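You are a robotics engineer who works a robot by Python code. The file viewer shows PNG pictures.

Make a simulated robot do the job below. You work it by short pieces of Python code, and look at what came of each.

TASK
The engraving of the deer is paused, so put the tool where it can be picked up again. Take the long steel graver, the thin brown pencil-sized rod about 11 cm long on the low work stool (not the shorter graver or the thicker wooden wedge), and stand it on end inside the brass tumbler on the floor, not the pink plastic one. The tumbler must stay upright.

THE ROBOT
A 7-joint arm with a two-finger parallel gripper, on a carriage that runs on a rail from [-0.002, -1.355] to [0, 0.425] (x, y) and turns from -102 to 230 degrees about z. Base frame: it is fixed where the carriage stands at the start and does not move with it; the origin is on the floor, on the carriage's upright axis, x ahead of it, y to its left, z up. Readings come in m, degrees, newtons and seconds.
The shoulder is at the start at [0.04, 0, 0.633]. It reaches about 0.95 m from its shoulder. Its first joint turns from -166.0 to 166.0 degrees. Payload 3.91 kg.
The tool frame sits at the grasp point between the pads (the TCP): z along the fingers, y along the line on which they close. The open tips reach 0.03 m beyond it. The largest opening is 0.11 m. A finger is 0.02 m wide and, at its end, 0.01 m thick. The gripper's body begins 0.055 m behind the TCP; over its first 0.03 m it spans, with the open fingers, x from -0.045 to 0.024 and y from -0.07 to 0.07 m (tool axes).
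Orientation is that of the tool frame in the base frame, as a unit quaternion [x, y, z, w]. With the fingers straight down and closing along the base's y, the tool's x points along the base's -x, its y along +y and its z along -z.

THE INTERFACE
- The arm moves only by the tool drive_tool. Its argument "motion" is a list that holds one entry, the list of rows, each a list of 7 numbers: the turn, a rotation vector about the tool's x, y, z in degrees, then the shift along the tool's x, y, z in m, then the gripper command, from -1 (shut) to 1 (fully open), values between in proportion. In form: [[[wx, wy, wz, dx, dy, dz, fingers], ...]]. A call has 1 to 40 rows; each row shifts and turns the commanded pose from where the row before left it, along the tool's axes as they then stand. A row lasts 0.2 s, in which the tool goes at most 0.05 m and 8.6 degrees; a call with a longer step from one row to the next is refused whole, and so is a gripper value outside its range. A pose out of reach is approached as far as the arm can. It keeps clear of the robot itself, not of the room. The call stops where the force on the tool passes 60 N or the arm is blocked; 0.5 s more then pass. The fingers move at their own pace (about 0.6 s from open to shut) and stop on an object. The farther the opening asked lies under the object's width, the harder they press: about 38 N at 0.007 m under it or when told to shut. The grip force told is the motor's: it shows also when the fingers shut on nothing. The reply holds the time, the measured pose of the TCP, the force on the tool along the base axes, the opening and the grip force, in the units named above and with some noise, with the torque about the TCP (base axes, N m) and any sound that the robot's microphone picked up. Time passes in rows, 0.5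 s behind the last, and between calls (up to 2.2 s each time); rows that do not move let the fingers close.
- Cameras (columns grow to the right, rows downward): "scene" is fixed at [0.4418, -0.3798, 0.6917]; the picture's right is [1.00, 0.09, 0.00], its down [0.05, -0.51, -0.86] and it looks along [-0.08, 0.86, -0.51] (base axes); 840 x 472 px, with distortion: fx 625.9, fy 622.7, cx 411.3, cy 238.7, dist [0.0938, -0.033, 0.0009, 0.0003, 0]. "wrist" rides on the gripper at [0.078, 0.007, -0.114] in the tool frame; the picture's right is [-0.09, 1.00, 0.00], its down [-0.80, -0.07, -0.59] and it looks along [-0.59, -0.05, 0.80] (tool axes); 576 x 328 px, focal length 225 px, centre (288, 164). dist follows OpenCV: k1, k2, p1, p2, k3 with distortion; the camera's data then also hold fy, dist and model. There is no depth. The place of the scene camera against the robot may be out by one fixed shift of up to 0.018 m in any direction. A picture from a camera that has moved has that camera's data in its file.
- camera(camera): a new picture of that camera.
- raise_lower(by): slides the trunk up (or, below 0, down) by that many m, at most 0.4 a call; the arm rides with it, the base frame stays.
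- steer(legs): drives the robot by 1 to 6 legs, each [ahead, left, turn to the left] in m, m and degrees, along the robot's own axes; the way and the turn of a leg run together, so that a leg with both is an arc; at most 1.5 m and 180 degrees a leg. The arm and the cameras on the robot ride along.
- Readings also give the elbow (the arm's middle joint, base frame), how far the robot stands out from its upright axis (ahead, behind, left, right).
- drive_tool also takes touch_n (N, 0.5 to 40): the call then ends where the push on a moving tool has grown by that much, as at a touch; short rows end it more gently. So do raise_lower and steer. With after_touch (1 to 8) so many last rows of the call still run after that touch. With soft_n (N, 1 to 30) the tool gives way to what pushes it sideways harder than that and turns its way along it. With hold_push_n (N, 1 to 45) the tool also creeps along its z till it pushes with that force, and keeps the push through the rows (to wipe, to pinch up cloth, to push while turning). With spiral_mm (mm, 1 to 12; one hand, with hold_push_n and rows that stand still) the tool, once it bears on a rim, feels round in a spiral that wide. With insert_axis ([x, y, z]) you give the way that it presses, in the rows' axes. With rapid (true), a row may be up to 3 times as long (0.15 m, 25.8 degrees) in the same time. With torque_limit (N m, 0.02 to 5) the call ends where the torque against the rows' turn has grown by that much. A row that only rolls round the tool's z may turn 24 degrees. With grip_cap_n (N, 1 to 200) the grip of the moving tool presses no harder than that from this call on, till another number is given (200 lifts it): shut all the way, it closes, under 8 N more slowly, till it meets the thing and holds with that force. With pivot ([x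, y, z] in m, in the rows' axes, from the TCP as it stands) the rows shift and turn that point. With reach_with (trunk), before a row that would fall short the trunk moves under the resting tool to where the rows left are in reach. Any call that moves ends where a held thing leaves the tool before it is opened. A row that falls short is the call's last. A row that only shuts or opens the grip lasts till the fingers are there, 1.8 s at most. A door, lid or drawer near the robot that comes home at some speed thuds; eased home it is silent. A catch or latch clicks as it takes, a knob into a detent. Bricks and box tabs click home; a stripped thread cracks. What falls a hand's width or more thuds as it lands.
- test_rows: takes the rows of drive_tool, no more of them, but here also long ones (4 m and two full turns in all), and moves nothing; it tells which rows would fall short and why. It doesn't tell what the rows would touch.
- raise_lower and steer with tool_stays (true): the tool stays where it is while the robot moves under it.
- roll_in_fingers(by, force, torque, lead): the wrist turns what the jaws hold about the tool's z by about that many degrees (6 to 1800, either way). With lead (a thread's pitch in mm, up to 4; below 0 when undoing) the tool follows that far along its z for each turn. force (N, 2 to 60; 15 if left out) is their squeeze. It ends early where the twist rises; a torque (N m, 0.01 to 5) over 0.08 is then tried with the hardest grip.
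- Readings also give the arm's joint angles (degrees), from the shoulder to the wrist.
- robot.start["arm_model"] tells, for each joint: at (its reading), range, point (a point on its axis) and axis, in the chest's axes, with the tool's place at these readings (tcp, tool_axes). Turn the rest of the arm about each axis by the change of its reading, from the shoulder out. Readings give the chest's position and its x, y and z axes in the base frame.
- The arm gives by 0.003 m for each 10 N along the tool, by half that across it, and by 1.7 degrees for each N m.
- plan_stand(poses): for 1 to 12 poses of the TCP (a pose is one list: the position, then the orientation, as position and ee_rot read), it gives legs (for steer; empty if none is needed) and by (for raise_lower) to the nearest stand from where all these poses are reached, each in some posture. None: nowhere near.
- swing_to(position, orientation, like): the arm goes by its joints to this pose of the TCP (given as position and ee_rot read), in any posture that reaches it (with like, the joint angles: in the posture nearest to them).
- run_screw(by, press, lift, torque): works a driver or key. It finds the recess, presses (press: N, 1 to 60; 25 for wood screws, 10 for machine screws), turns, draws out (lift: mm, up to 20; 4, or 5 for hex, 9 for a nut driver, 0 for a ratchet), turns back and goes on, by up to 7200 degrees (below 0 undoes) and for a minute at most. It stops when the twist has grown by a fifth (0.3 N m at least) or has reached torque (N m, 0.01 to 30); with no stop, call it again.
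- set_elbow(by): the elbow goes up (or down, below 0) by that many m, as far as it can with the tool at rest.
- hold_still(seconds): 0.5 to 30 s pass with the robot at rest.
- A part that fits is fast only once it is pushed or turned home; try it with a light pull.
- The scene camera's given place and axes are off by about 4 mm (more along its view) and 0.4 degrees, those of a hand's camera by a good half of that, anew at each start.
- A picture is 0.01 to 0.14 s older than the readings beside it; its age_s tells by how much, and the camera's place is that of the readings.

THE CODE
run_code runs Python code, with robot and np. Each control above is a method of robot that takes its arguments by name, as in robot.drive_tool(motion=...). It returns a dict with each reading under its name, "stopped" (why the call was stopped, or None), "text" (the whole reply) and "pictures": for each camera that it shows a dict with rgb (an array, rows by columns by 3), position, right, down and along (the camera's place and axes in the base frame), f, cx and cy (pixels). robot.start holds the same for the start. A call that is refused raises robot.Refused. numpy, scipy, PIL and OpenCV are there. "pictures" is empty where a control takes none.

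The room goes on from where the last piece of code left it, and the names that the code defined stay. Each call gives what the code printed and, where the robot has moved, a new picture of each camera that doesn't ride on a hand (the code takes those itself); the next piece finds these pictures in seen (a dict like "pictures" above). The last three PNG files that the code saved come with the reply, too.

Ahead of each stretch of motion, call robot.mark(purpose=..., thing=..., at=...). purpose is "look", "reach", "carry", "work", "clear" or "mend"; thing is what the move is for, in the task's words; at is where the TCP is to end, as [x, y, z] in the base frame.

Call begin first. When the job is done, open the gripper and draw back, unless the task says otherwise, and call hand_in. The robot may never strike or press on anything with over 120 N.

Request:
begin()

```text
The code runs in /workdir/runs/start0.
time_s: 0.0
position: [0.2126, 0.4815, 0.4022]
ee_rot: [0.0, 1.0, 0.0, 0.0]
contact_force: [1.0, -0.3, 0.0]
torque: [-0.03, 0.01, 0.02]
gripper_width: 0.11
gripper_force: 0.1
joint angles: [-74.1, 42.2, -4.8, 104.8, 6.0, 33.2, 65.5]
elbow: [0.118, 0.2703, 0.89]
trunk travel left (down, up): [-0.078, 0.512]
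robot x, y, heading: [-0.0017, 0.0002, -0.3]
stands out: [0.266, 0.209, 0.635, 1.566]
chest position: [0.0004, -0.0003, 0.6331]
chest axes: [[1.0, 0.0, 0.0], [0.0, 1.0, 0.0], [0.0, 0.0, 1.0]]
at 0 s; pictures: scene
```

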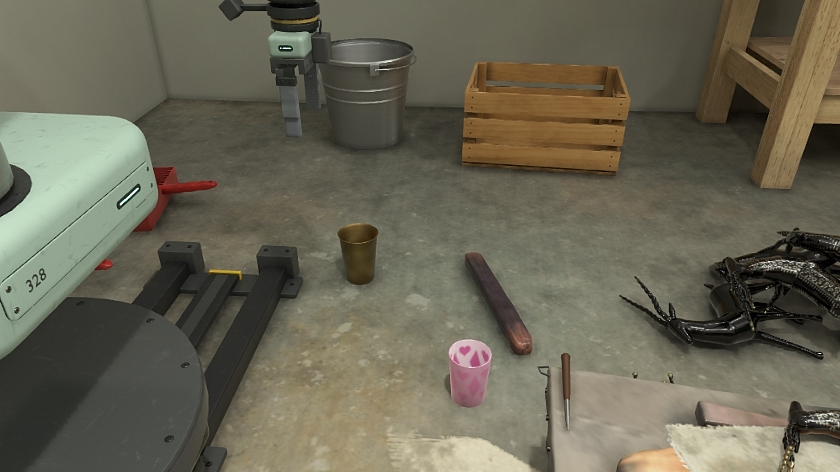

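```python
from PIL import Image
print({k:v for k,v in robot.start.items() if k not in('pictures','text')})
s=robot.camera(camera='scene'); w=robot.camera(camera='wrist')
for r,n in((s,'scene'),(w,'wrist')):
    p=r['pictures'][n]; print({k:v for k,v in p.items() if k!='rgb'})
    im=Image.fromarray(p['rgb']); im.resize((im.width*2,im.height*2),Image.LANCZOS).save(n+'0.png')
S0=s['pictures']['scene'];W0=w['pictures']['wrist']
Image.fromarray(S0['rgb']).crop((520,320,840,472)).resize((1600,760),Image.LANCZOS).save('crop.png')
```

```text
{'stopped': None, 'time_s': 0.0, 'position': [0.2126, 0.4815, 0.4022], 'ee_rot': [0.0, 1.0, 0.0, 0.0], 'contact_force': [1.0, -0.3, 0.0], 'torque': [-0.03, 0.01, 0.02], 'gripper_width': 0.11, 'gripper_force': 0.1, 'joint angles': [-74.1, 42.2, -4.8, 104.8, 6.0, 33.2, 65.5], 'elbow': [0.118, 0.2703, 0.89], 'trunk travel left (down, up)': [-0.078, 0.512], 'robot x, y, heading': [-0.0017, 0.0002, -0.3], 'stands out': [0.266, 0.209, 0.635, 1.566], 'chest position': [0.0004, -0.0003, 0.6331], 'chest axes': [[1.0, 0.0, 0.0], [0.0, 1.0, 0.0], [0.0, 0.0, 1.0]], 'arm_model': {'at': [-74.07, 42.25, -4.84, 104.79, 5.96, 33.2, 65.49], 'range': [[-164.0, 164.0], [-84.0, 118.0], [-147.0, 147.0], [2.0, 147.0], [-164.0, 164.0], [-115.0, 115.0], [-172.0, 172.0]], 'point': [[0.04, 0.0, -0.16], [0.04, 0.0, 0.0], [0.061, 0.0737, 0.0844], [0.1209, 0.2716, 0.256], [0.1565, 0.3593, 0.1802], [0.2121, 0.4812, -0.0247], [0.2121, 0.4812, -0.0947]], 'axis': [[0.0, 0.0, -1.0], [-0.9616, 0.2745, 0.0], [0.1846, 0.6465, 0.7403], [-0.941, 0.3336, -0.0567], [0.2271, 0.4983, -0.8367], [-0.9099, 0.4149, 0.0001], [-0.0001, 0.0001, -1.0]], 'slides': [False, False, False, False, False, False, False], 'tcp': [0.2121, 0.4813, -0.2297], 'tool_axes': [[-1.0, 0.0001, 0.0001], [0.0001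, 1.0, 0.0001], [-0.0001, 0.0001, -1.0]]}}
{'position': array([ 0.4418, -0.3798,  0.6917]), 'right': array([0.9959, 0.0907, 0.    ]), 'down': array([ 0.0464, -0.5087, -0.8597]), 'along': array([-0.078 ,  0.8561, -0.5108]), 'f': 625.9, 'cx': 411.3, 'cy': 238.7, 'fy': 622.7, 'dist': array([ 0.0938, -0.033 ,  0.0009,  0.0003,  0.    ]), 'model': 'radial', 'age_s': 0.099}
{'position': array([0.1338, 0.4889, 0.5165]), 'right': array([ 8.710e-02,  9.962e-01, -2.000e-04]), 'down': array([ 0.8016, -0.0699,  0.5937]), 'along': array([ 0.5914, -0.0519, -0.8046]), 'f': 225.3, 'cx': 288.0, 'cy': 164.0, 'age_s': 0.096}
at 0 s; pictures: scene0.png, wrist0.png, crop.png
```

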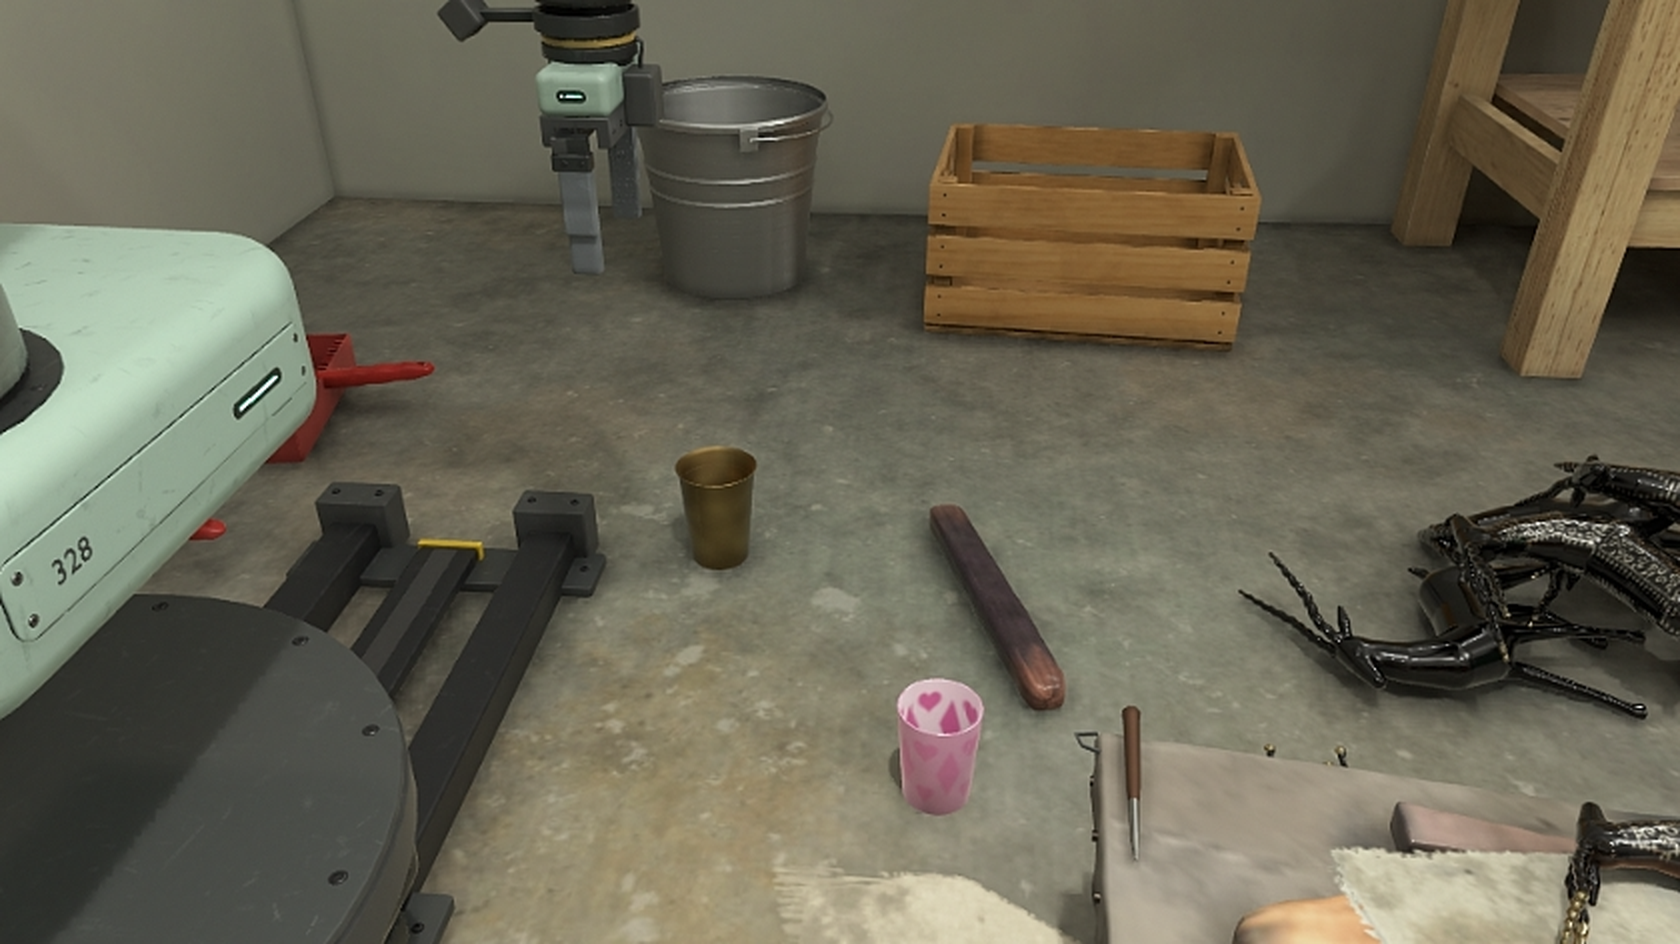

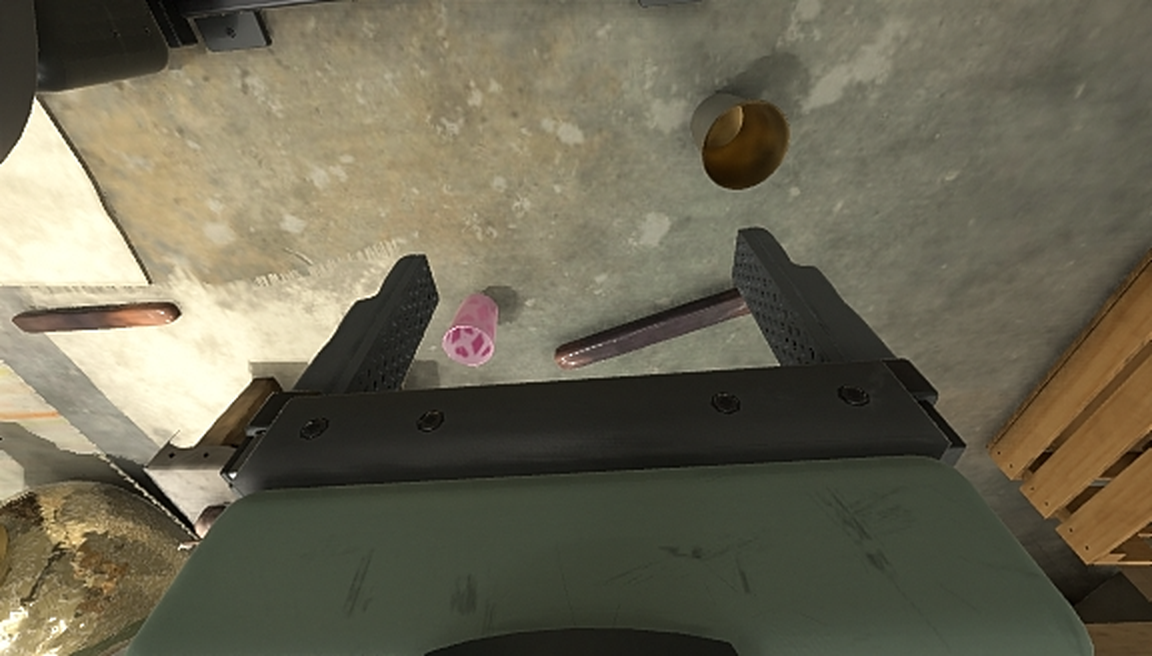

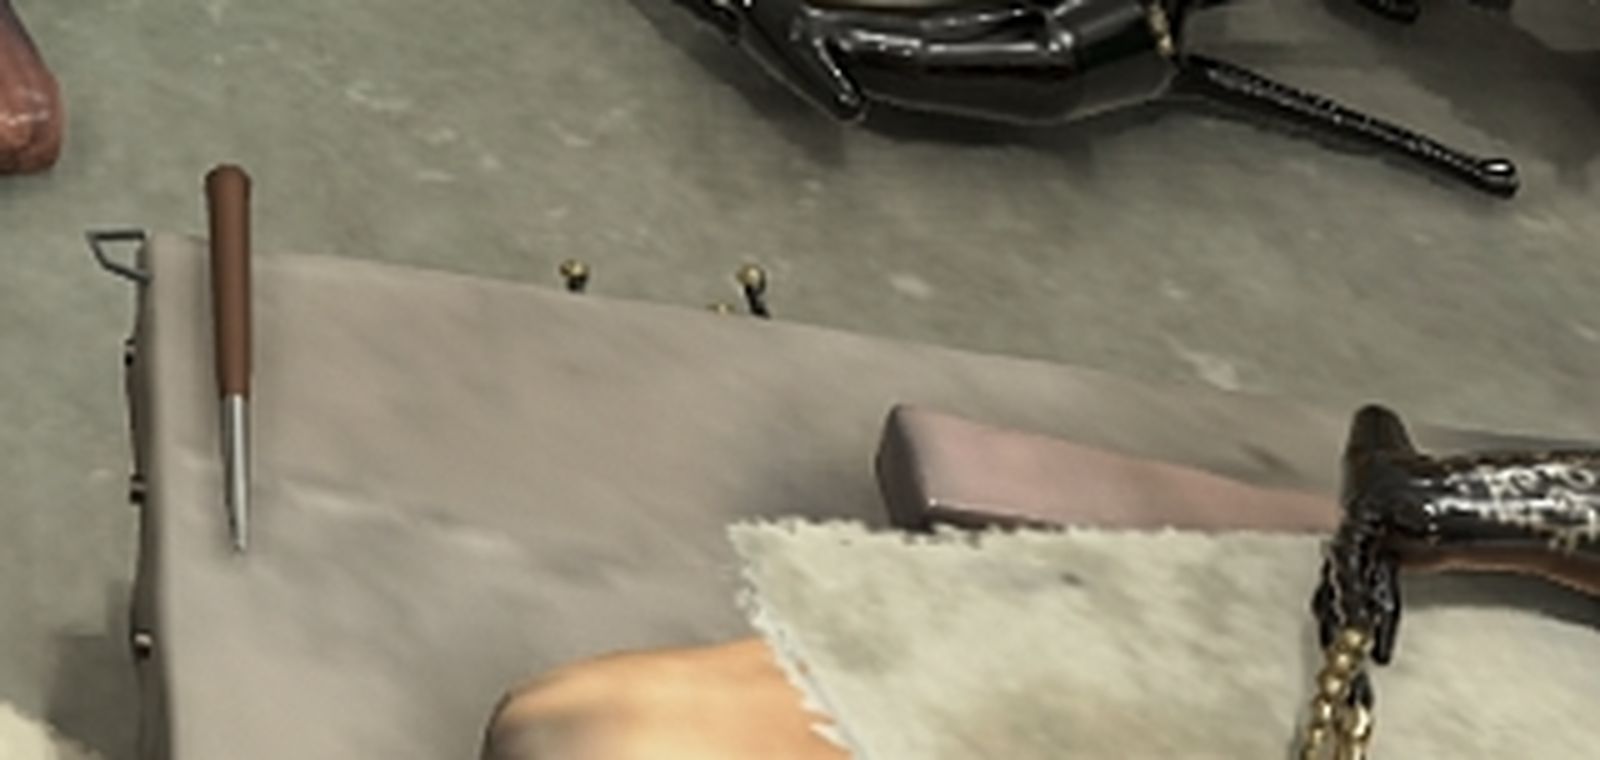

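```python
import cv2
from scipy.spatial.transform import Rotation as R, Slerp
np.set_printoptions(precision=4,suppress=True)
def ray(p,u,v):
    K=np.array([[p['f'],0,p['cx']],[0,p.get('fy',p['f']),p['cy']],[0,0,1.]])
    d=np.array(p.get('dist',np.zeros(5)),float)
    x,y=cv2.undistortPoints(np.array([[[u,v]]],float),K,d)[0,0]
    r=np.array(p['right'])*x+np.array(p['down'])*y+np.array(p['along'])
    return np.array(p['position']),r/np.linalg.norm(r)
def atz(p,u,v,z):
    o,r=ray(p,u,v); return o+r*(z-o[2])/r[2]
def proj(p,X):
    X=np.atleast_2d(X)-np.array(p['position'])
    C=np.stack([X@p['right'],X@p['down'],X@p['along']],1)
    K=np.array([[p['f'],0,p['cx']],[0,p.get('fy',p['f']),p['cy']],[0,0,1.]])
    d=np.array(p.get('dist',np.zeros(5)),float)
    return cv2.projectPoints(C,np.zeros(3),np.zeros(3),K,d)[0][:,0]
def tri(*obs):
    A=np.zeros((3,3));b=np.zeros(3);rs=[]
    for p,u,v in obs:
        o,r=ray(p,u,v);M=np.eye(3)-np.outer(r,r);A+=M;b+=M@o;rs.append((o,M))
    X=np.linalg.solve(A,b)
    return X,[np.linalg.norm(M@(X-o)) for o,M in rs]
def crop(p,box,k,name):
    Image.fromarray(p['rgb']).crop(box).resize(((box[2]-box[0])*k,(box[3]-box[1])*k),Image.BICUBIC).save(name)
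for z in(0.1,.15,.18,.2,.22,.25,.3):
    a=atz(S0,565.5,353,z);b=atz(S0,567.5,430,z);print(z,a,b,np.linalg.norm(a-b))
print('brass rim',tri((S0,358,233),(W0,372.5,72)))
print('brass bottom',atz(S0,360,275,0),atz(W0,361,62,0))
print('pink rim',tri((S0,470,353),(W0,234.5,172.5)))
crop(S0,(320,210,400,295),10,'a.png');crop(W0,(330,30,410,110),10,'b.png');crop(W0,(0,130,200,328),5,'c.png')
```

```text
0.1 [0.5958 0.3171 0.1   ] [0.5807 0.1761 0.1   ] 0.141817951848927
0.15 [0.5828 0.2582 0.15  ] [0.569  0.1291 0.15  ] 0.12983401135129918
0.18 [0.575  0.2229 0.18  ] [0.562  0.1009 0.18  ] 0.12264364705272261
0.2 [0.5698 0.1993 0.2   ] [0.5573 0.0821 0.2   ] 0.11785007085367154
0.22 [0.5645 0.1758 0.22  ] [0.5526 0.0633 0.22  ] 0.11305649465462039
0.25 [0.5567 0.1404 0.25  ] [0.5455 0.0351 0.25  ] 0.10586613035604374
0.3 [0.5437 0.0815 0.3   ] [ 0.5338 -0.0118  0.3   ] 0.09388218985841602
brass rim (array([0.2506, 0.6278, 0.0986]), [np.float64(0.0016944705597592732), np.float64(0.0016944705597592917)])
brass bottom [0.2484 0.6303 0.    ] [0.2573 0.6345 0.    ]
pink rim (array([0.4651, 0.3267, 0.082 ]), [np.float64(0.002258633388927502), np.float64(0.00225863338892743)])
at 0 s; pictures: a.png, b.png, c.png
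```

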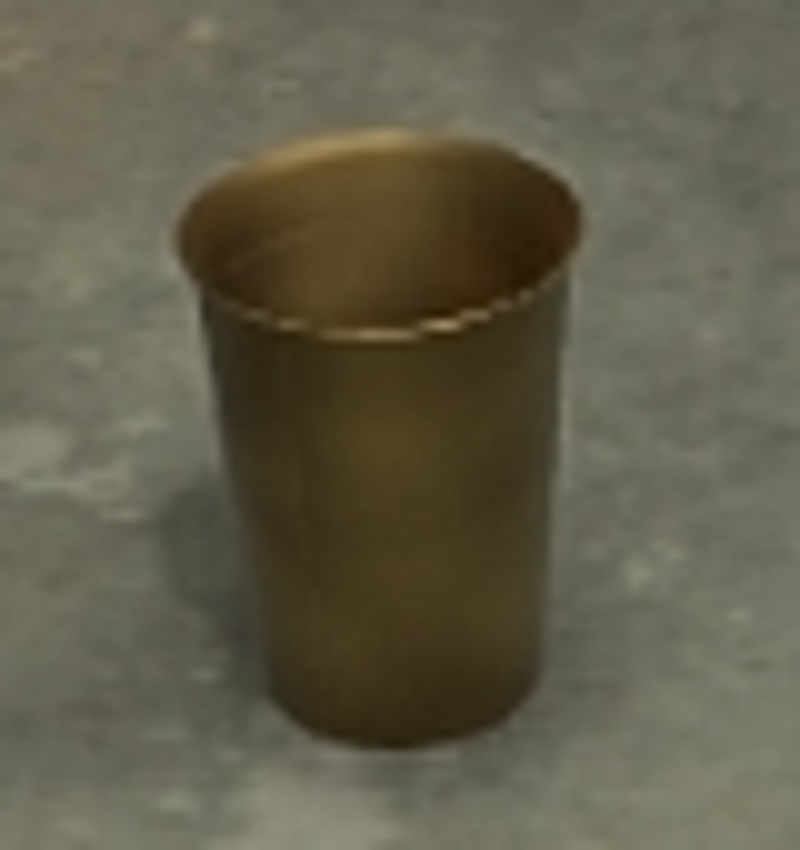

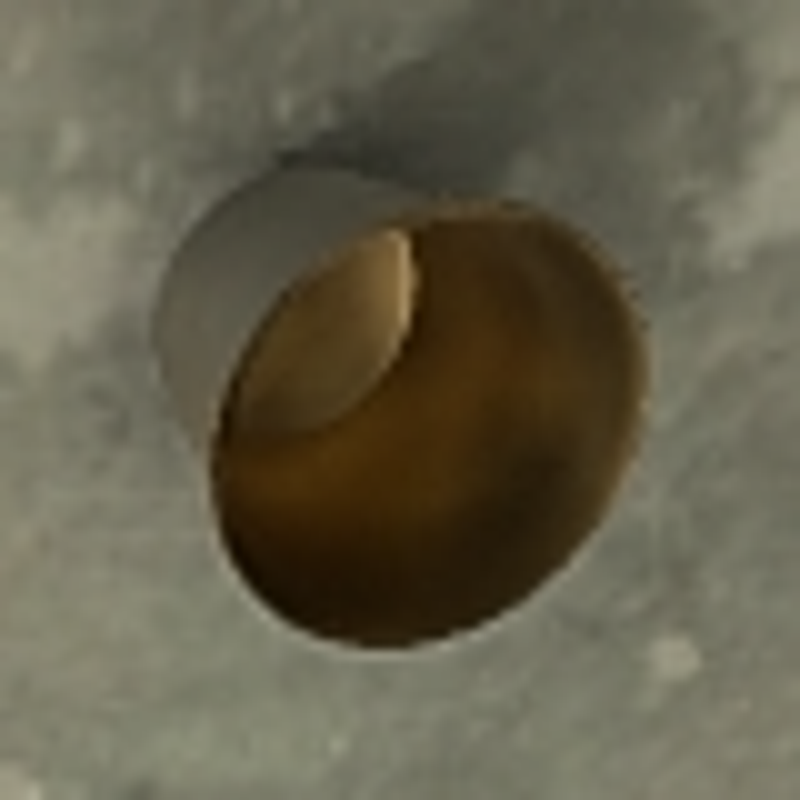

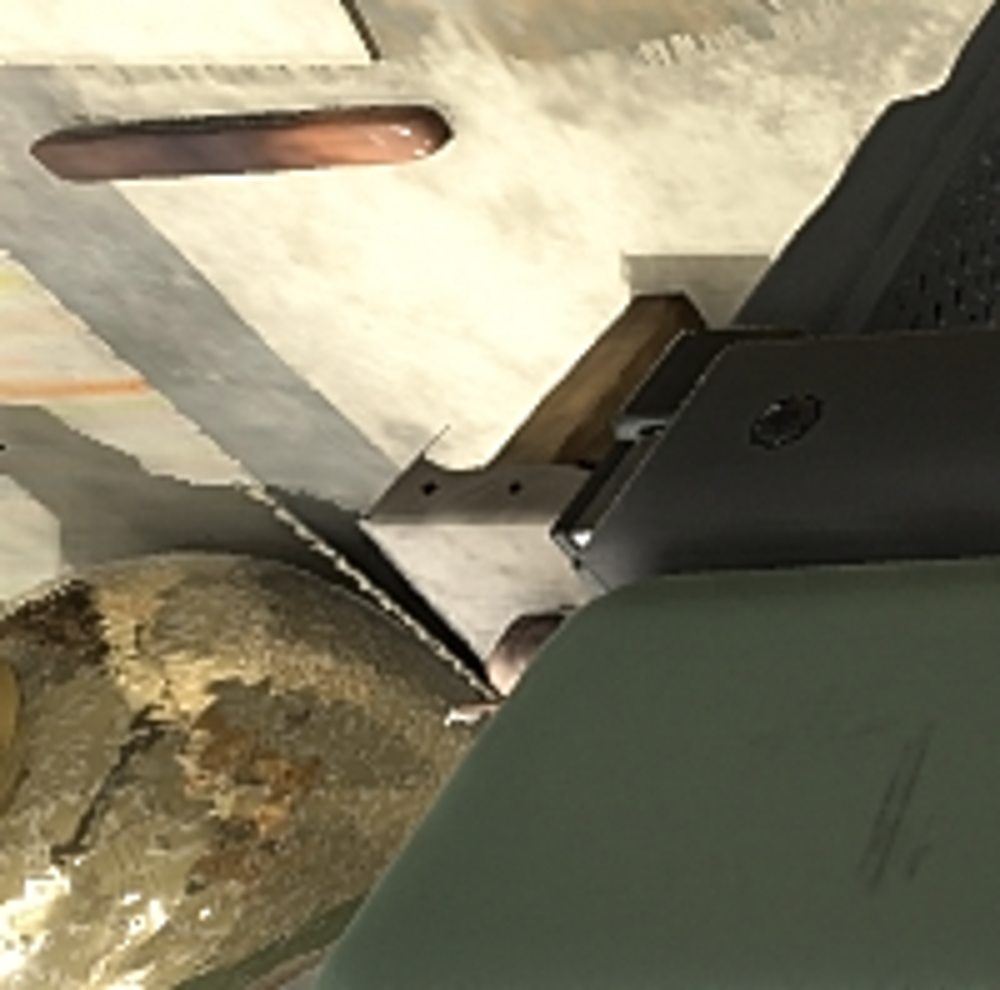

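```python
for z in(.16,.18,.2,.22,.24,.26):
    print(z,atz(S0,550.5,367,z),atz(S0,554,470,z),atz(W0,110,234.5,z),atz(W0,73,234,z))
def pose(r): return np.array(r['position']),R.from_quat(r['ee_rot'])
def rows_from(p0,R0,path):
    rows=[];p,Rc=np.array(p0),R0
    for q,Rq,g in path:
        w=(Rc.inv()*Rq).as_rotvec(degrees=True);d=Rc.inv().apply(np.array(q)-p)
        rows.append([*map(float,w),*map(float,d),float(g)]);p,Rc=np.array(q),Rq
    return rows
def ease(n,a=0.25):
    t=(np.arange(n)+.5)/n; v=np.minimum(1,np.minimum(t,1-t)/a); v=np.sin(v*np.pi/2); return np.cumsum(v)/v.sum()
def bez(P,s):
    P=[np.array(x,float) for x in P]
    while len(P)>1: P=[a*(1-s)+b*s for a,b in zip(P[:-1],P[1:])]
    return P[0]
def mkpath(P,R0,R1,g0,g1,n):
    sl=Slerp([0,1],R.concatenate([R0,R1]))
    return [(bez(P,s),sl(min(s,1)),g0+(g1-g0)*min(s,1)) for s in ease(n)]
def grot(d,t):
    d=np.array(d,float);d/=np.linalg.norm(d);t=np.radians(t);Z=np.array([0,0,1.])
    z=-np.cos(t)*Z+np.sin(t)*d;x=np.cos(t)*d+np.sin(t)*Z
    return R.from_matrix(np.stack([x,np.cross(z,x),z],1))
p0,R0=pose(robot.start)
Rg=grot([-.105,-.994,0],50)
pre=np.array([.572,.26,.335])
path=mkpath([p0,[.45,.42,.41],pre],R0,Rg,1,-.3,22)
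rows=rows_from(p0,R0,path);A=np.array(rows);print(np.linalg.norm(A[:,:3],axis=1).max(),np.linalg.norm(A[:,3:6],axis=1).max())
Rp=R.from_rotvec(np.cross([-.105,-.994,0],[0,0,-1])*np.pi/2)*Rg
print(Rp.as_matrix())
print(robot.test_rows(motion=[rows_from(p0,R0,path+[([.565,.19,.24],Rg,0),([.565,.22,.32],Rg,0),([.25,.61,.28],Rp,0),([.25,.61,.115],Rp,0)])])['text'])
for y in(-1,1):
  for x in(-.01,.01): print(proj(S0,p0+[x,y*.055,-.03]),proj(S0,p0+[x,y*.065,-.03]))
crop(S0,(260,60,340,145),10,'a.png')
```

```text
0.16 [0.5588 0.2184 0.16  ] [0.5464 0.0655 0.16  ] [ 0.5795 -0.0071  0.16  ] [ 0.5693 -0.1001  0.16  ]
0.18 [0.5544 0.1959 0.18  ] [0.5424 0.0488 0.18  ] [0.5545 0.0207 0.18  ] [ 0.5449 -0.0671  0.18  ]
0.2 [0.55   0.1734 0.2   ] [0.5385 0.032  0.2   ] [0.5295 0.0485 0.2   ] [ 0.5204 -0.034   0.2   ]
0.22 [0.5456 0.1509 0.22  ] [0.5346 0.0153 0.22  ] [0.5045 0.0763 0.22  ] [ 0.496 -0.001  0.22 ]
0.24 [0.5412 0.1284 0.24  ] [ 0.5306 -0.0015  0.24  ] [0.4795 0.1042 0.24  ] [0.4716 0.0321 0.24  ]
0.26 [0.5368 0.1059 0.26  ] [ 0.5267 -0.0182  0.26  ] [0.4545 0.132  0.26  ] [0.4471 0.0651 0.26  ]
5.286446588719508 0.025485743889242924
[[-0.0805 -0.9945  0.0675]
 [-0.7623  0.105   0.6387]
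 [-0.6422  0.     -0.7665]]
every row is in reach
[[292.1871 133.4999]] [[290.3475 136.1467]]
[[306.4465 134.0501]] [[304.7473 136.7062]]
[[310.2504 107.4444]] [[311.7183 105.3218]]
[[323.1333 107.9036]] [[324.4895 105.7738]]
at 0 s; pictures: scene, a.png
```

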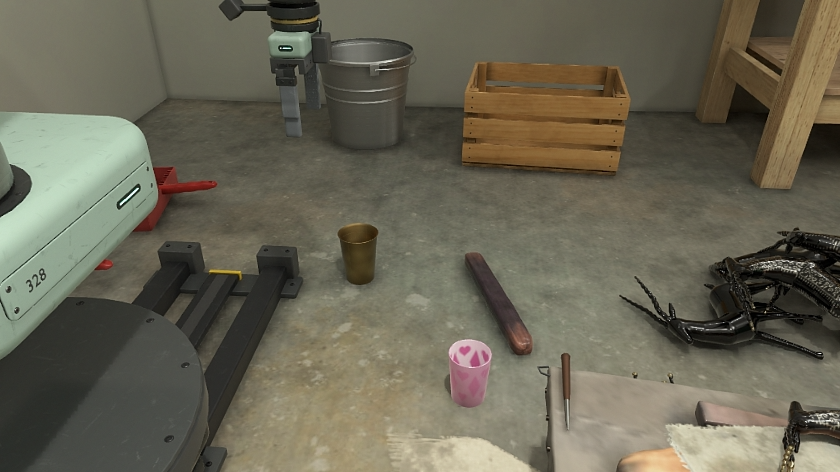

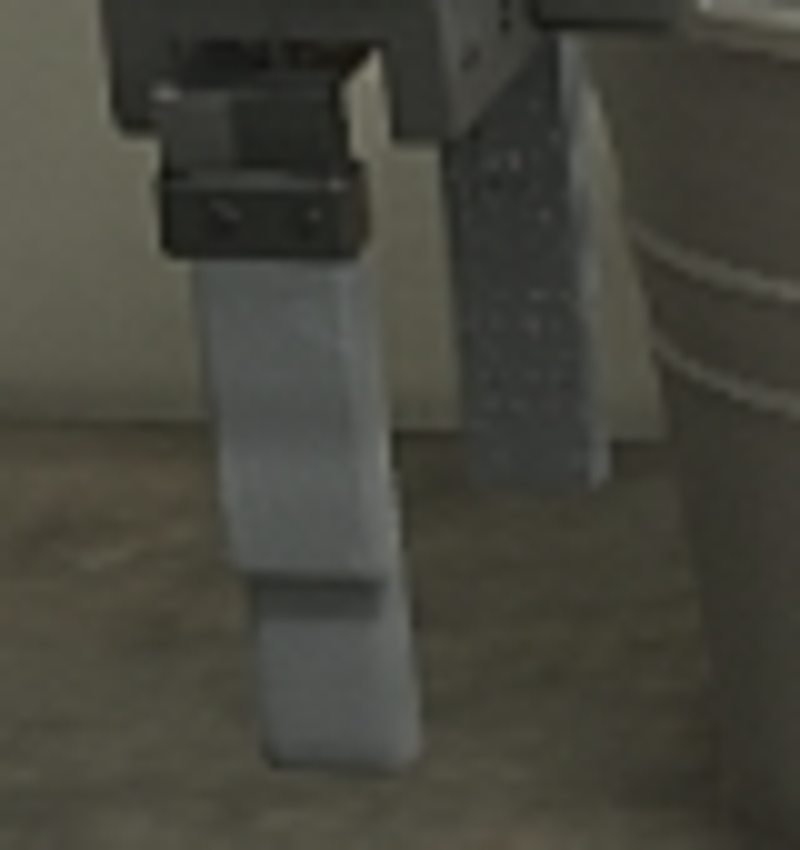

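```python
Rg=grot([-.105,-.994,0],60)
pre=np.array([.583,.275,.28])
path=mkpath([p0,[.50,.44,.40],pre],R0,Rg,1,-.35,22)
rows=rows_from(p0,R0,path)
t=robot.test_rows(motion=[rows])['text'];print(t)
def show(r): print({k:r[k] for k in('stopped','position','ee_rot','contact_force','torque','gripper_width','gripper_force','joint angles')})
if 'every row' in t:
    robot.mark(purpose='reach',thing='long steel graver',at=pre.tolist())
    r=robot.drive_tool(motion=[rows]);print(r['text'])
    w=robot.camera(camera='wrist');W1=w['pictures']['wrist'];crop(W1,(0,0,576,328),3,'w.png')
```

```text
would fall short: row 17, 18, 20 (row 17: the arm is stretched; short by 0.024 m and 6.0 degrees; no clear posture reaches the last pose from here; it does with the tool turned by [-2.0, -15.0, 26.0] degrees about the base axes; with reach_with the robot looks for a place from which the rows are in reach)
at 0 s; pictures: scene
```

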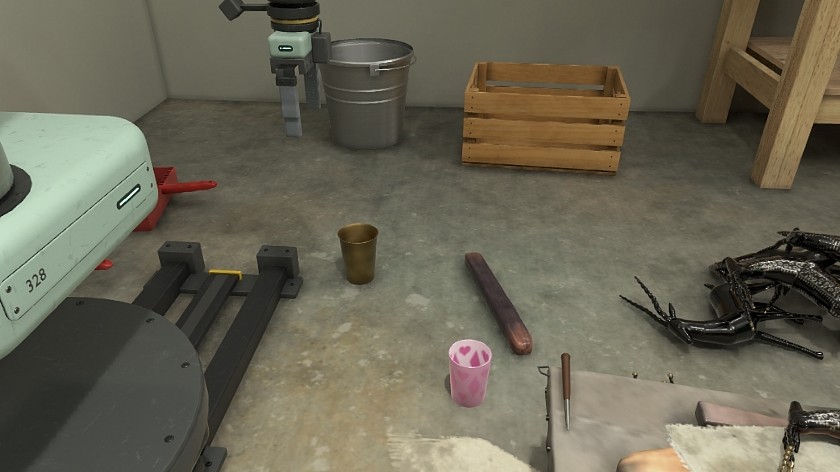

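```python
Rg=grot([-.105,-.994,0],50)
pre=np.array([.579,.24,.29])
path=mkpath([p0,[.47,.38,.41],pre],R0,Rg,1,-.35,22)
rows=rows_from(p0,R0,path)
t=robot.test_rows(motion=[rows_from(p0,R0,path+[([.578,.225,.25],Rg,0),([.578,.215,.215],Rg,0)])])['text'];print(t)
if 'every row' in t:
    robot.mark(purpose='reach',thing='long steel graver',at=pre.tolist())
    r=robot.drive_tool(motion=[rows]);print(r['text'])
    w=robot.camera(camera='wrist');W1=w['pictures']['wrist'];crop(W1,(0,0,576,328),3,'w.png')
```

```text
every row is in reach
time_s: 5.0
position: [0.5778, 0.2392, 0.2886]
ee_rot: [-0.605, 0.675, -0.282, -0.316]
contact_force: [-0.1, 0.1, 0.6]
torque: [0.0, -0.02, 0.03]
gripper_width: 0.0352
gripper_force: 0.1
joint angles: [-36.7, 85.8, -3.4, 44.1, -31.6, 88.2, -36.1]
elbow: [0.3472, 0.2271, 0.6255]
joints allow a turn about the tool's z of: [230.0, -140.0]
trunk travel left (down, up): [-0.078, 0.512]
robot x, y, heading: [-0.0017, 0.0002, -0.3]
stands out: [0.654, 0.209, 0.635, 1.566]
chest position: [0.0004, -0.0003, 0.6331]
chest axes: [[1.0, 0.0, 0.0], [0.0, 1.0, 0.0], [0.0, 0.0, 1.0]]
at 5 s; pictures: scene, w.png
```

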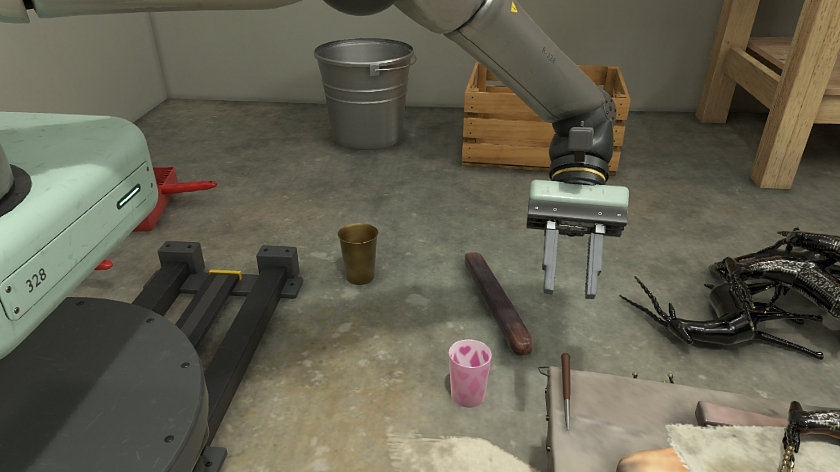

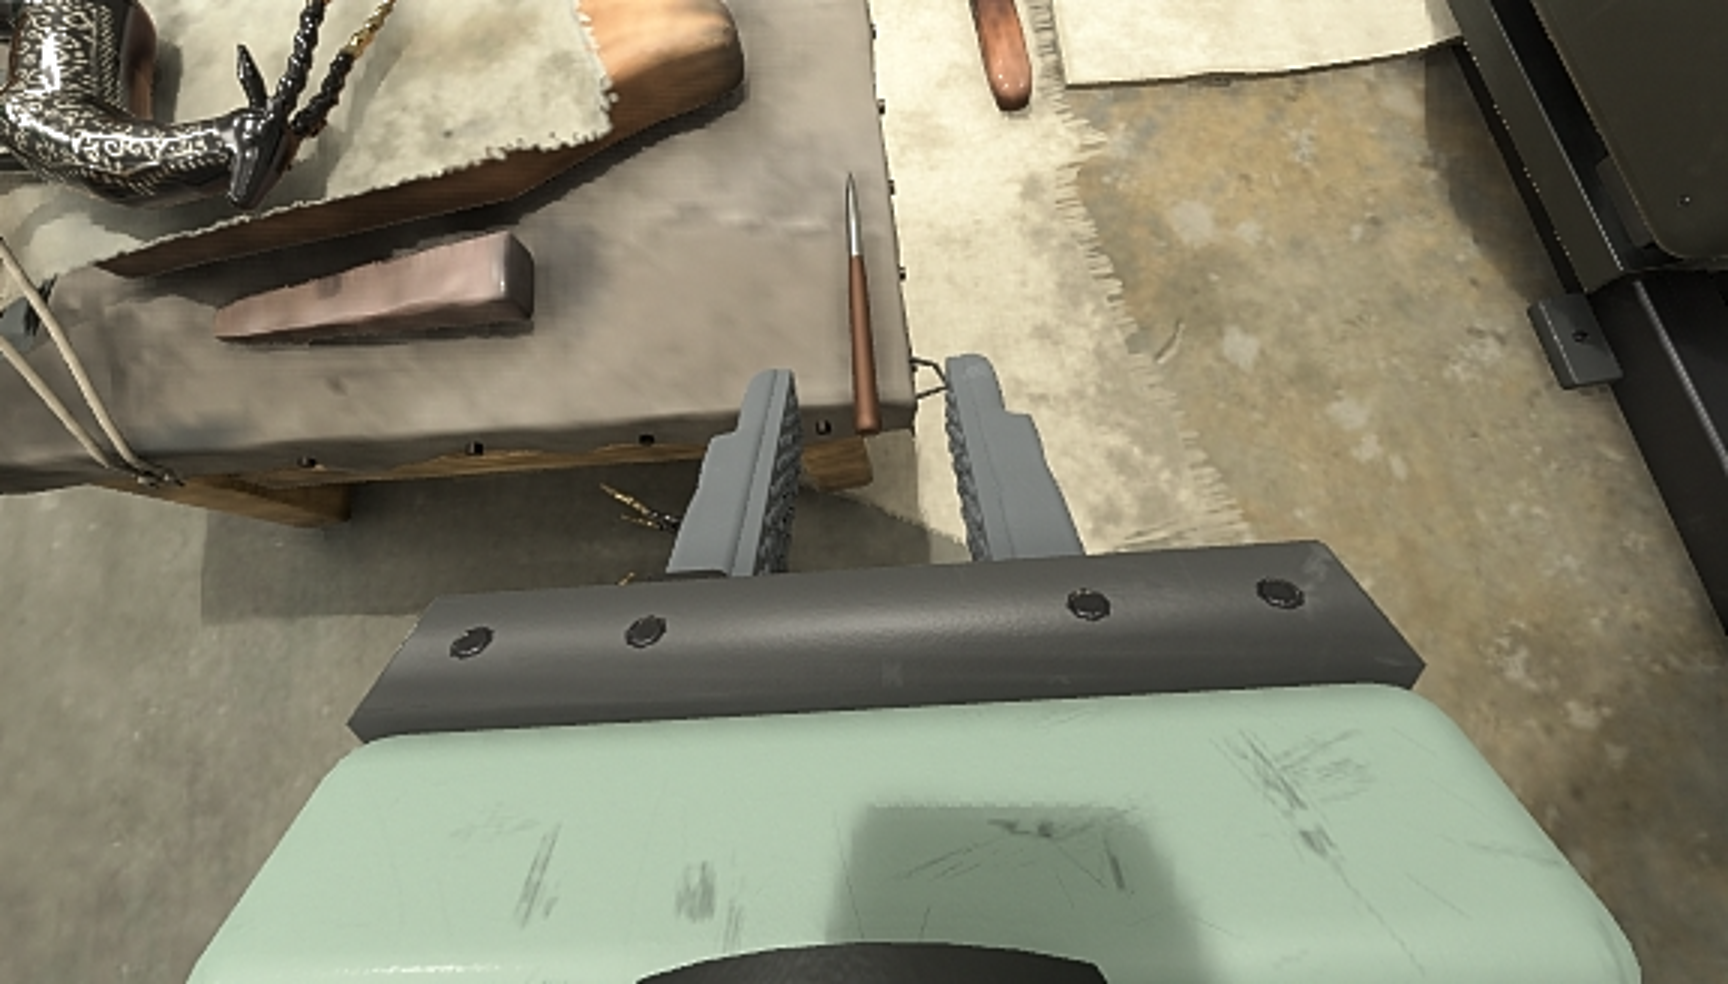

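```python
def avg(cam,n=6):
    rs=[robot.camera(camera=cam) for _ in range(n)]
    p=dict(rs[-1]['pictures'][cam]);p['rgb']=np.mean([x['pictures'][cam]['rgb'] for x in rs],0).astype(np.uint8)
    for k in('position','right','down','along'):p[k]=np.mean([x['pictures'][cam][k] for x in rs],0)
    return p,rs
W1,rs=avg('wrist');S1,_=avg('scene');print(rs[-1]['text']);print({k:v for k,v in W1.items() if k!='rgb'})
p1,R1=pose(r)
crop(W1,(240,50,340,155),10,'a.png');crop(S1,(530,345,610,440),10,'b.png');crop(S1,(530,220,620,310),10,'c.png')
for y in(-1,1):
  for x in(-.01,.01):
    X=p1+R1.apply([x,y*.0176,.03]);print(x,y,proj(S1,X),proj(W1,X))
```

```text
taken
{'position': array([0.576 , 0.2788, 0.4218]), 'right': array([-0.984 ,  0.1661, -0.0651]), 'down': array([ 0.1768,  0.9561, -0.2335]), 'along': array([ 0.0234, -0.2412, -0.9702]), 'f': 225.3, 'cx': 288.0, 'cy': 164.0, 'age_s': 0.071}
-0.01 -1 [[590.9755 300.7153]] [[266.2901 144.0951]]
0.01 -1 [[593.4767 296.3241]] [[262.158  119.7448]]
-0.01 1 [[559.2205 296.9081]] [[313.0902 140.523 ]]
0.01 1 [[560.8561 292.4634]] [[312.4589 115.62  ]]
at 5 s; pictures: a.png, b.png, c.png
```

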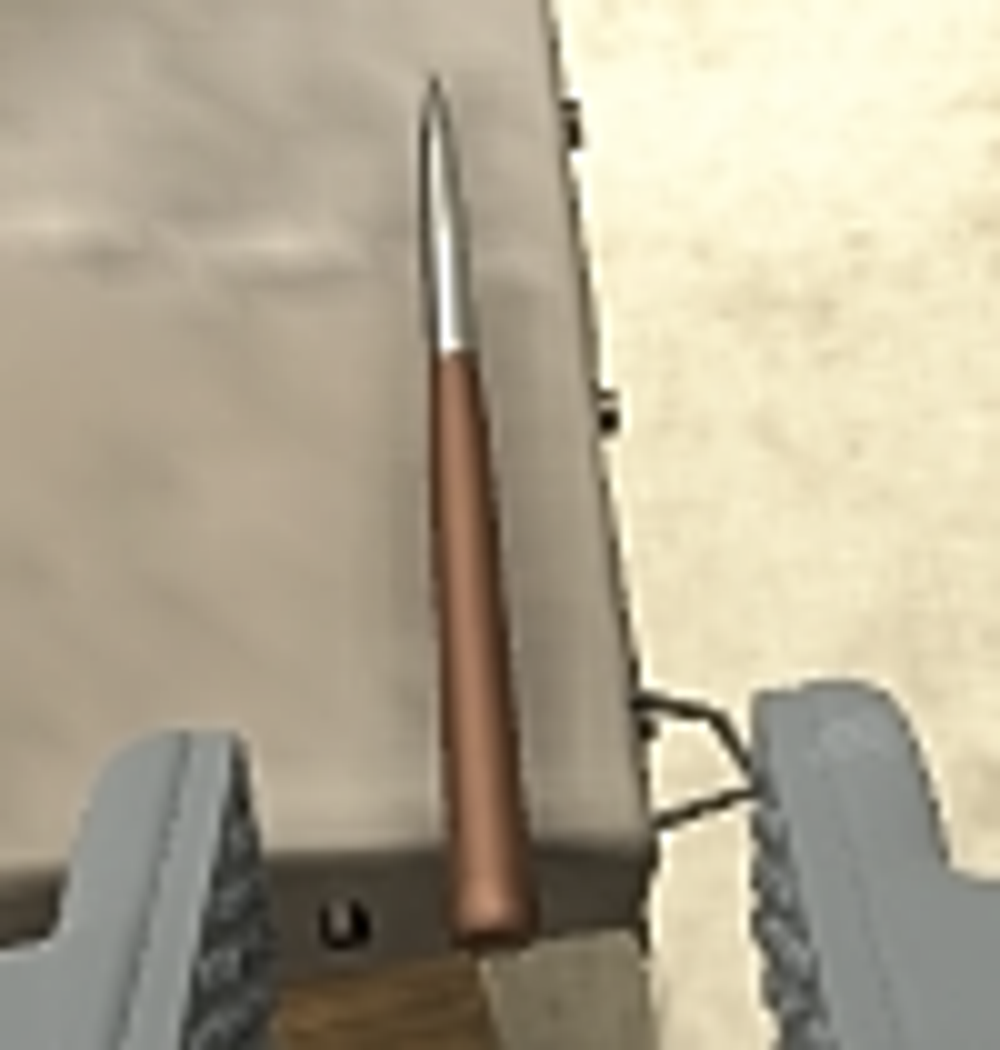

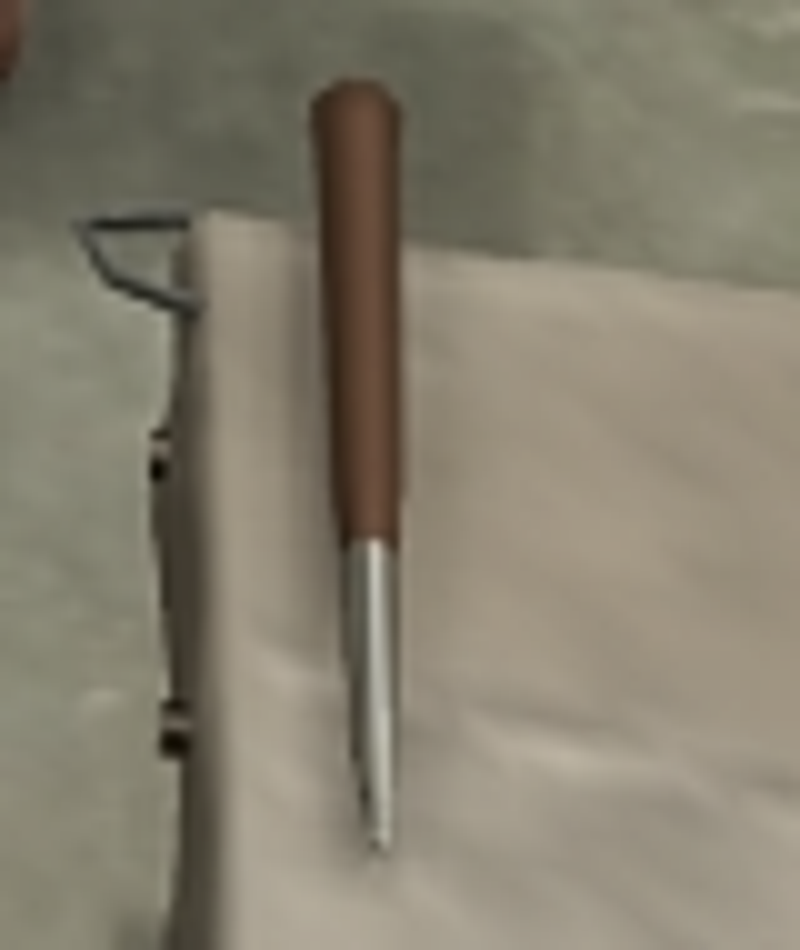

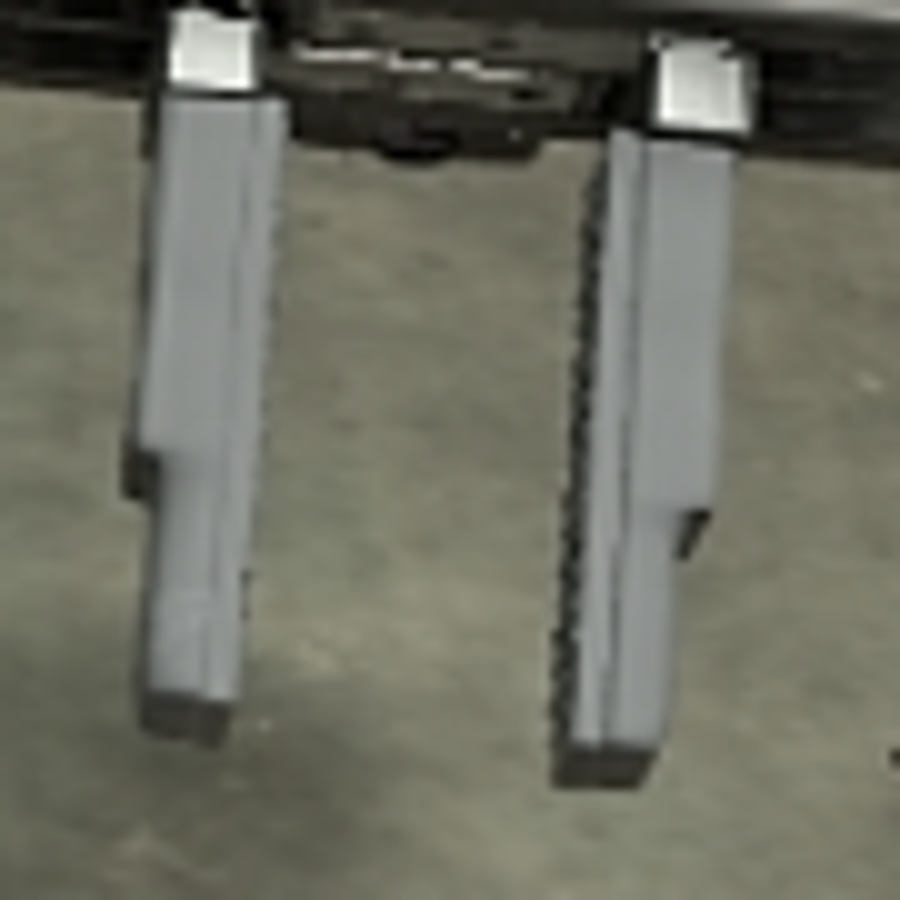

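```python
res=.002;xs=np.arange(0.05,.9,res);ys=np.arange(0.05,1.15,res)
GX,GY=np.meshgrid(xs,ys);G=np.stack([GX.ravel(),GY.ravel(),0*GX.ravel()],1)
def rect(p):
    uv=proj(p,G).reshape(*GX.shape,2).astype(np.float32)-.5
    return cv2.remap(p['rgb'],uv[...,0],uv[...,1],cv2.INTER_CUBIC)
rS0,rS1,rW0,rW1=map(rect,(S0,S1,W0,W1))
Image.fromarray(np.hstack([rS0,rW0,rS1,rW1])[::-1]).save('a.png')
def hp(im):
    g=im.astype(np.float32).mean(2);return (cv2.GaussianBlur(g,(0,0),1)-cv2.GaussianBlur(g,(0,0),6))
def matches(a,b,h=18,s=12):
    A,B=hp(a),hp(b);out=[]
    for i in range(h+s,A.shape[0]-h-s,22):
        for j in range(h+s,A.shape[1]-h-s,22):
            if a[i-h-8:i+h+9,j-h-8:j+h+9].mean(2).min()<65 or b[i-h-8:i+h+9,j-h-8:j+h+9].mean(2).min()<75: continue
            m=cv2.matchTemplate(B[i-h-s:i+h+s+1,j-h-s:j+h+s+1],A[i-h:i+h+1,j-h:j+h+1],cv2.TM_CCOEFF_NORMED)
            k,l=np.unravel_index(m.argmax(),m.shape)
            if m[k,l]>.7 and 0<k<2*s and 0<l<2*s:
                dk=.5*(m[k-1,l]-m[k+1,l])/(m[k-1,l]-2*m[k,l]+m[k+1,l]);dl=.5*(m[k,l-1]-m[k,l+1])/(m[k,l-1]-2*m[k,l]+m[k,l+1])
                out.append([xs[j],ys[i],(l-s+dl)*res,(k-s+dk)*res,m[k,l]])
    return np.array(out)
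M0=matches(rS0,rW0);M1=matches(rS1,rW1);print(M0,M1)
crop(W0,(180,105,400,185),7,'b.png')
```

```text
[[0.242  0.242  0.0057 0.0043 0.9758]
 [0.286  0.242  0.0057 0.0043 0.9726]
 [0.198  0.286  0.0055 0.0048 0.9589]
 [0.242  0.286  0.0055 0.0047 0.9542]
 [0.286  0.286  0.0054 0.0047 0.9362]
 [0.198  0.33   0.0053 0.0051 0.9524]
 [0.242  0.33   0.0054 0.0051 0.9446]
 [0.286  0.33   0.0052 0.0049 0.9228]
 [0.33   0.33   0.005  0.0048 0.9267]
 [0.374  0.33   0.0049 0.0048 0.9296]
 [0.198  0.374  0.0051 0.0053 0.9603]
 [0.242  0.374  0.0051 0.0053 0.9557]
 [0.286  0.374  0.005  0.0052 0.9562]
 [0.33   0.374  0.0049 0.0051 0.9469]
 [0.374  0.374  0.0049 0.0049 0.9241]
 [0.198  0.418  0.0049 0.0054 0.9597]
 [0.242  0.418  0.0048 0.0054 0.9672]
 [0.286  0.418  0.0048 0.0053 0.9658]
 [0.33   0.418  0.0048 0.0052 0.9564]
 [0.374  0.418  0.0048 0.005  0.9075]
 [0.198  0.462  0.0046 0.0058 0.9754]
 [0.242  0.462  0.0045 0.0056 0.987 ]
 [0.286  0.462  0.0045 0.0056 0.9802]
 [0.33   0.462  0.0048 0.0056 0.9598]
 [0.374  0.462  0.0047 0.0055 0.9433]
 [0.242  0.506  0.0044 0.0058 0.9809]
 [0.286  0.506  0.0044 0.0059 0.9804]
 [0.33   0.506  0.0045 0.006  0.9784]
 [0.374  0.506  0.0044 0.0059 0.9792]
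 [0.418  0.506  0.0044 0.0056 0.9687]
 [0.33   0.55   0.0042 0.0063 0.9876]
 [0.374  0.55   0.0042 0.0062 0.993 ]
 [0.418  0.55   0.0042 0.006  0.9781]
 [0.33   0.77   0.0034 0.0083 0.9732]
 [0.33   0.814  0.003  0.0089 0.9449]
 [0.374  0.814  0.0034 0.0085 0.9499]
 [0.33   0.858  0.0029 0.0099 0.9569]
 [0.374  0.858  0.0028 0.0095 0.9155]
 [0.418  0.858  0.0031 0.0091 0.9262]
 [0.242  0.902  0.0025 0.0106 0.9688]
 [0.286  0.902  0.0026 0.0103 0.954 ]
 [0.33   0.902  0.0028 0.0102 0.9607]
 [0.374  0.902  0.0029 0.0098 0.926 ]
 [0.418  0.902  0.0032 0.0096 0.9316]
 [0.462  0.902  0.0032 0.0094 0.9307]
 [0.242  0.946  0.0023 0.0114 0.9712]
 [0.286  0.946  0.0024 0.0113 0.9578]
 [0.33   0.946  0.0026 0.0108 0.9464]
 [0.374  0.946  0.0029 0.0101 0.9229]
 [0.418  0.946  0.0029 0.0098 0.9326]
 [0.462  0.946  0.003  0.0099 0.9521]
 [0.506  0.946  0.0032 0.0097 0.963 ]
 [0.286  0.99   0.0021 0.0115 0.9678]
 [0.33   0.99   0.0023 0.0115 0.9577]
 [0.374  0.99   0.0026 0.0114 0.9258]
 [0.418  0.99   0.0027 0.0107 0.933 ]
 [0.462  0.99   0.0028 0.0105 0.9609]
 [0.506  0.99   0.003  0.0107 0.9579]
 [0.55   0.99   0.0031 0.0101 0.9292]
 [0.374  1.034  0.0021 0.0118 0.927 ]
 [0.418  1.034  0.0022 0.0115 0.948 ]
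 [0.462  1.034  0.0026 0.0113 0.9471]
 [0.506  1.034  0.0027 0.0112 0.944 ]
 [0.55   1.034  0.0027 0.0109 0.9255]
 [0.594  1.034  0.0028 0.0103 0.9155]
 [0.418  1.078  0.0023 0.0121 0.9197]
 [0.462  1.078  0.0025 0.0122 0.9321]
 [0.506  1.078  0.0026 0.0121 0.9129]
 [0.638  1.078  0.0031 0.011  0.9087]] [[0.198  0.242  0.0073 0.0015 0.9645]
 [0.242  0.242  0.007  0.0013 0.9551]
 [0.198  0.286  0.0071 0.0016 0.9589]]
at 5 s; pictures: a.png, b.png
```

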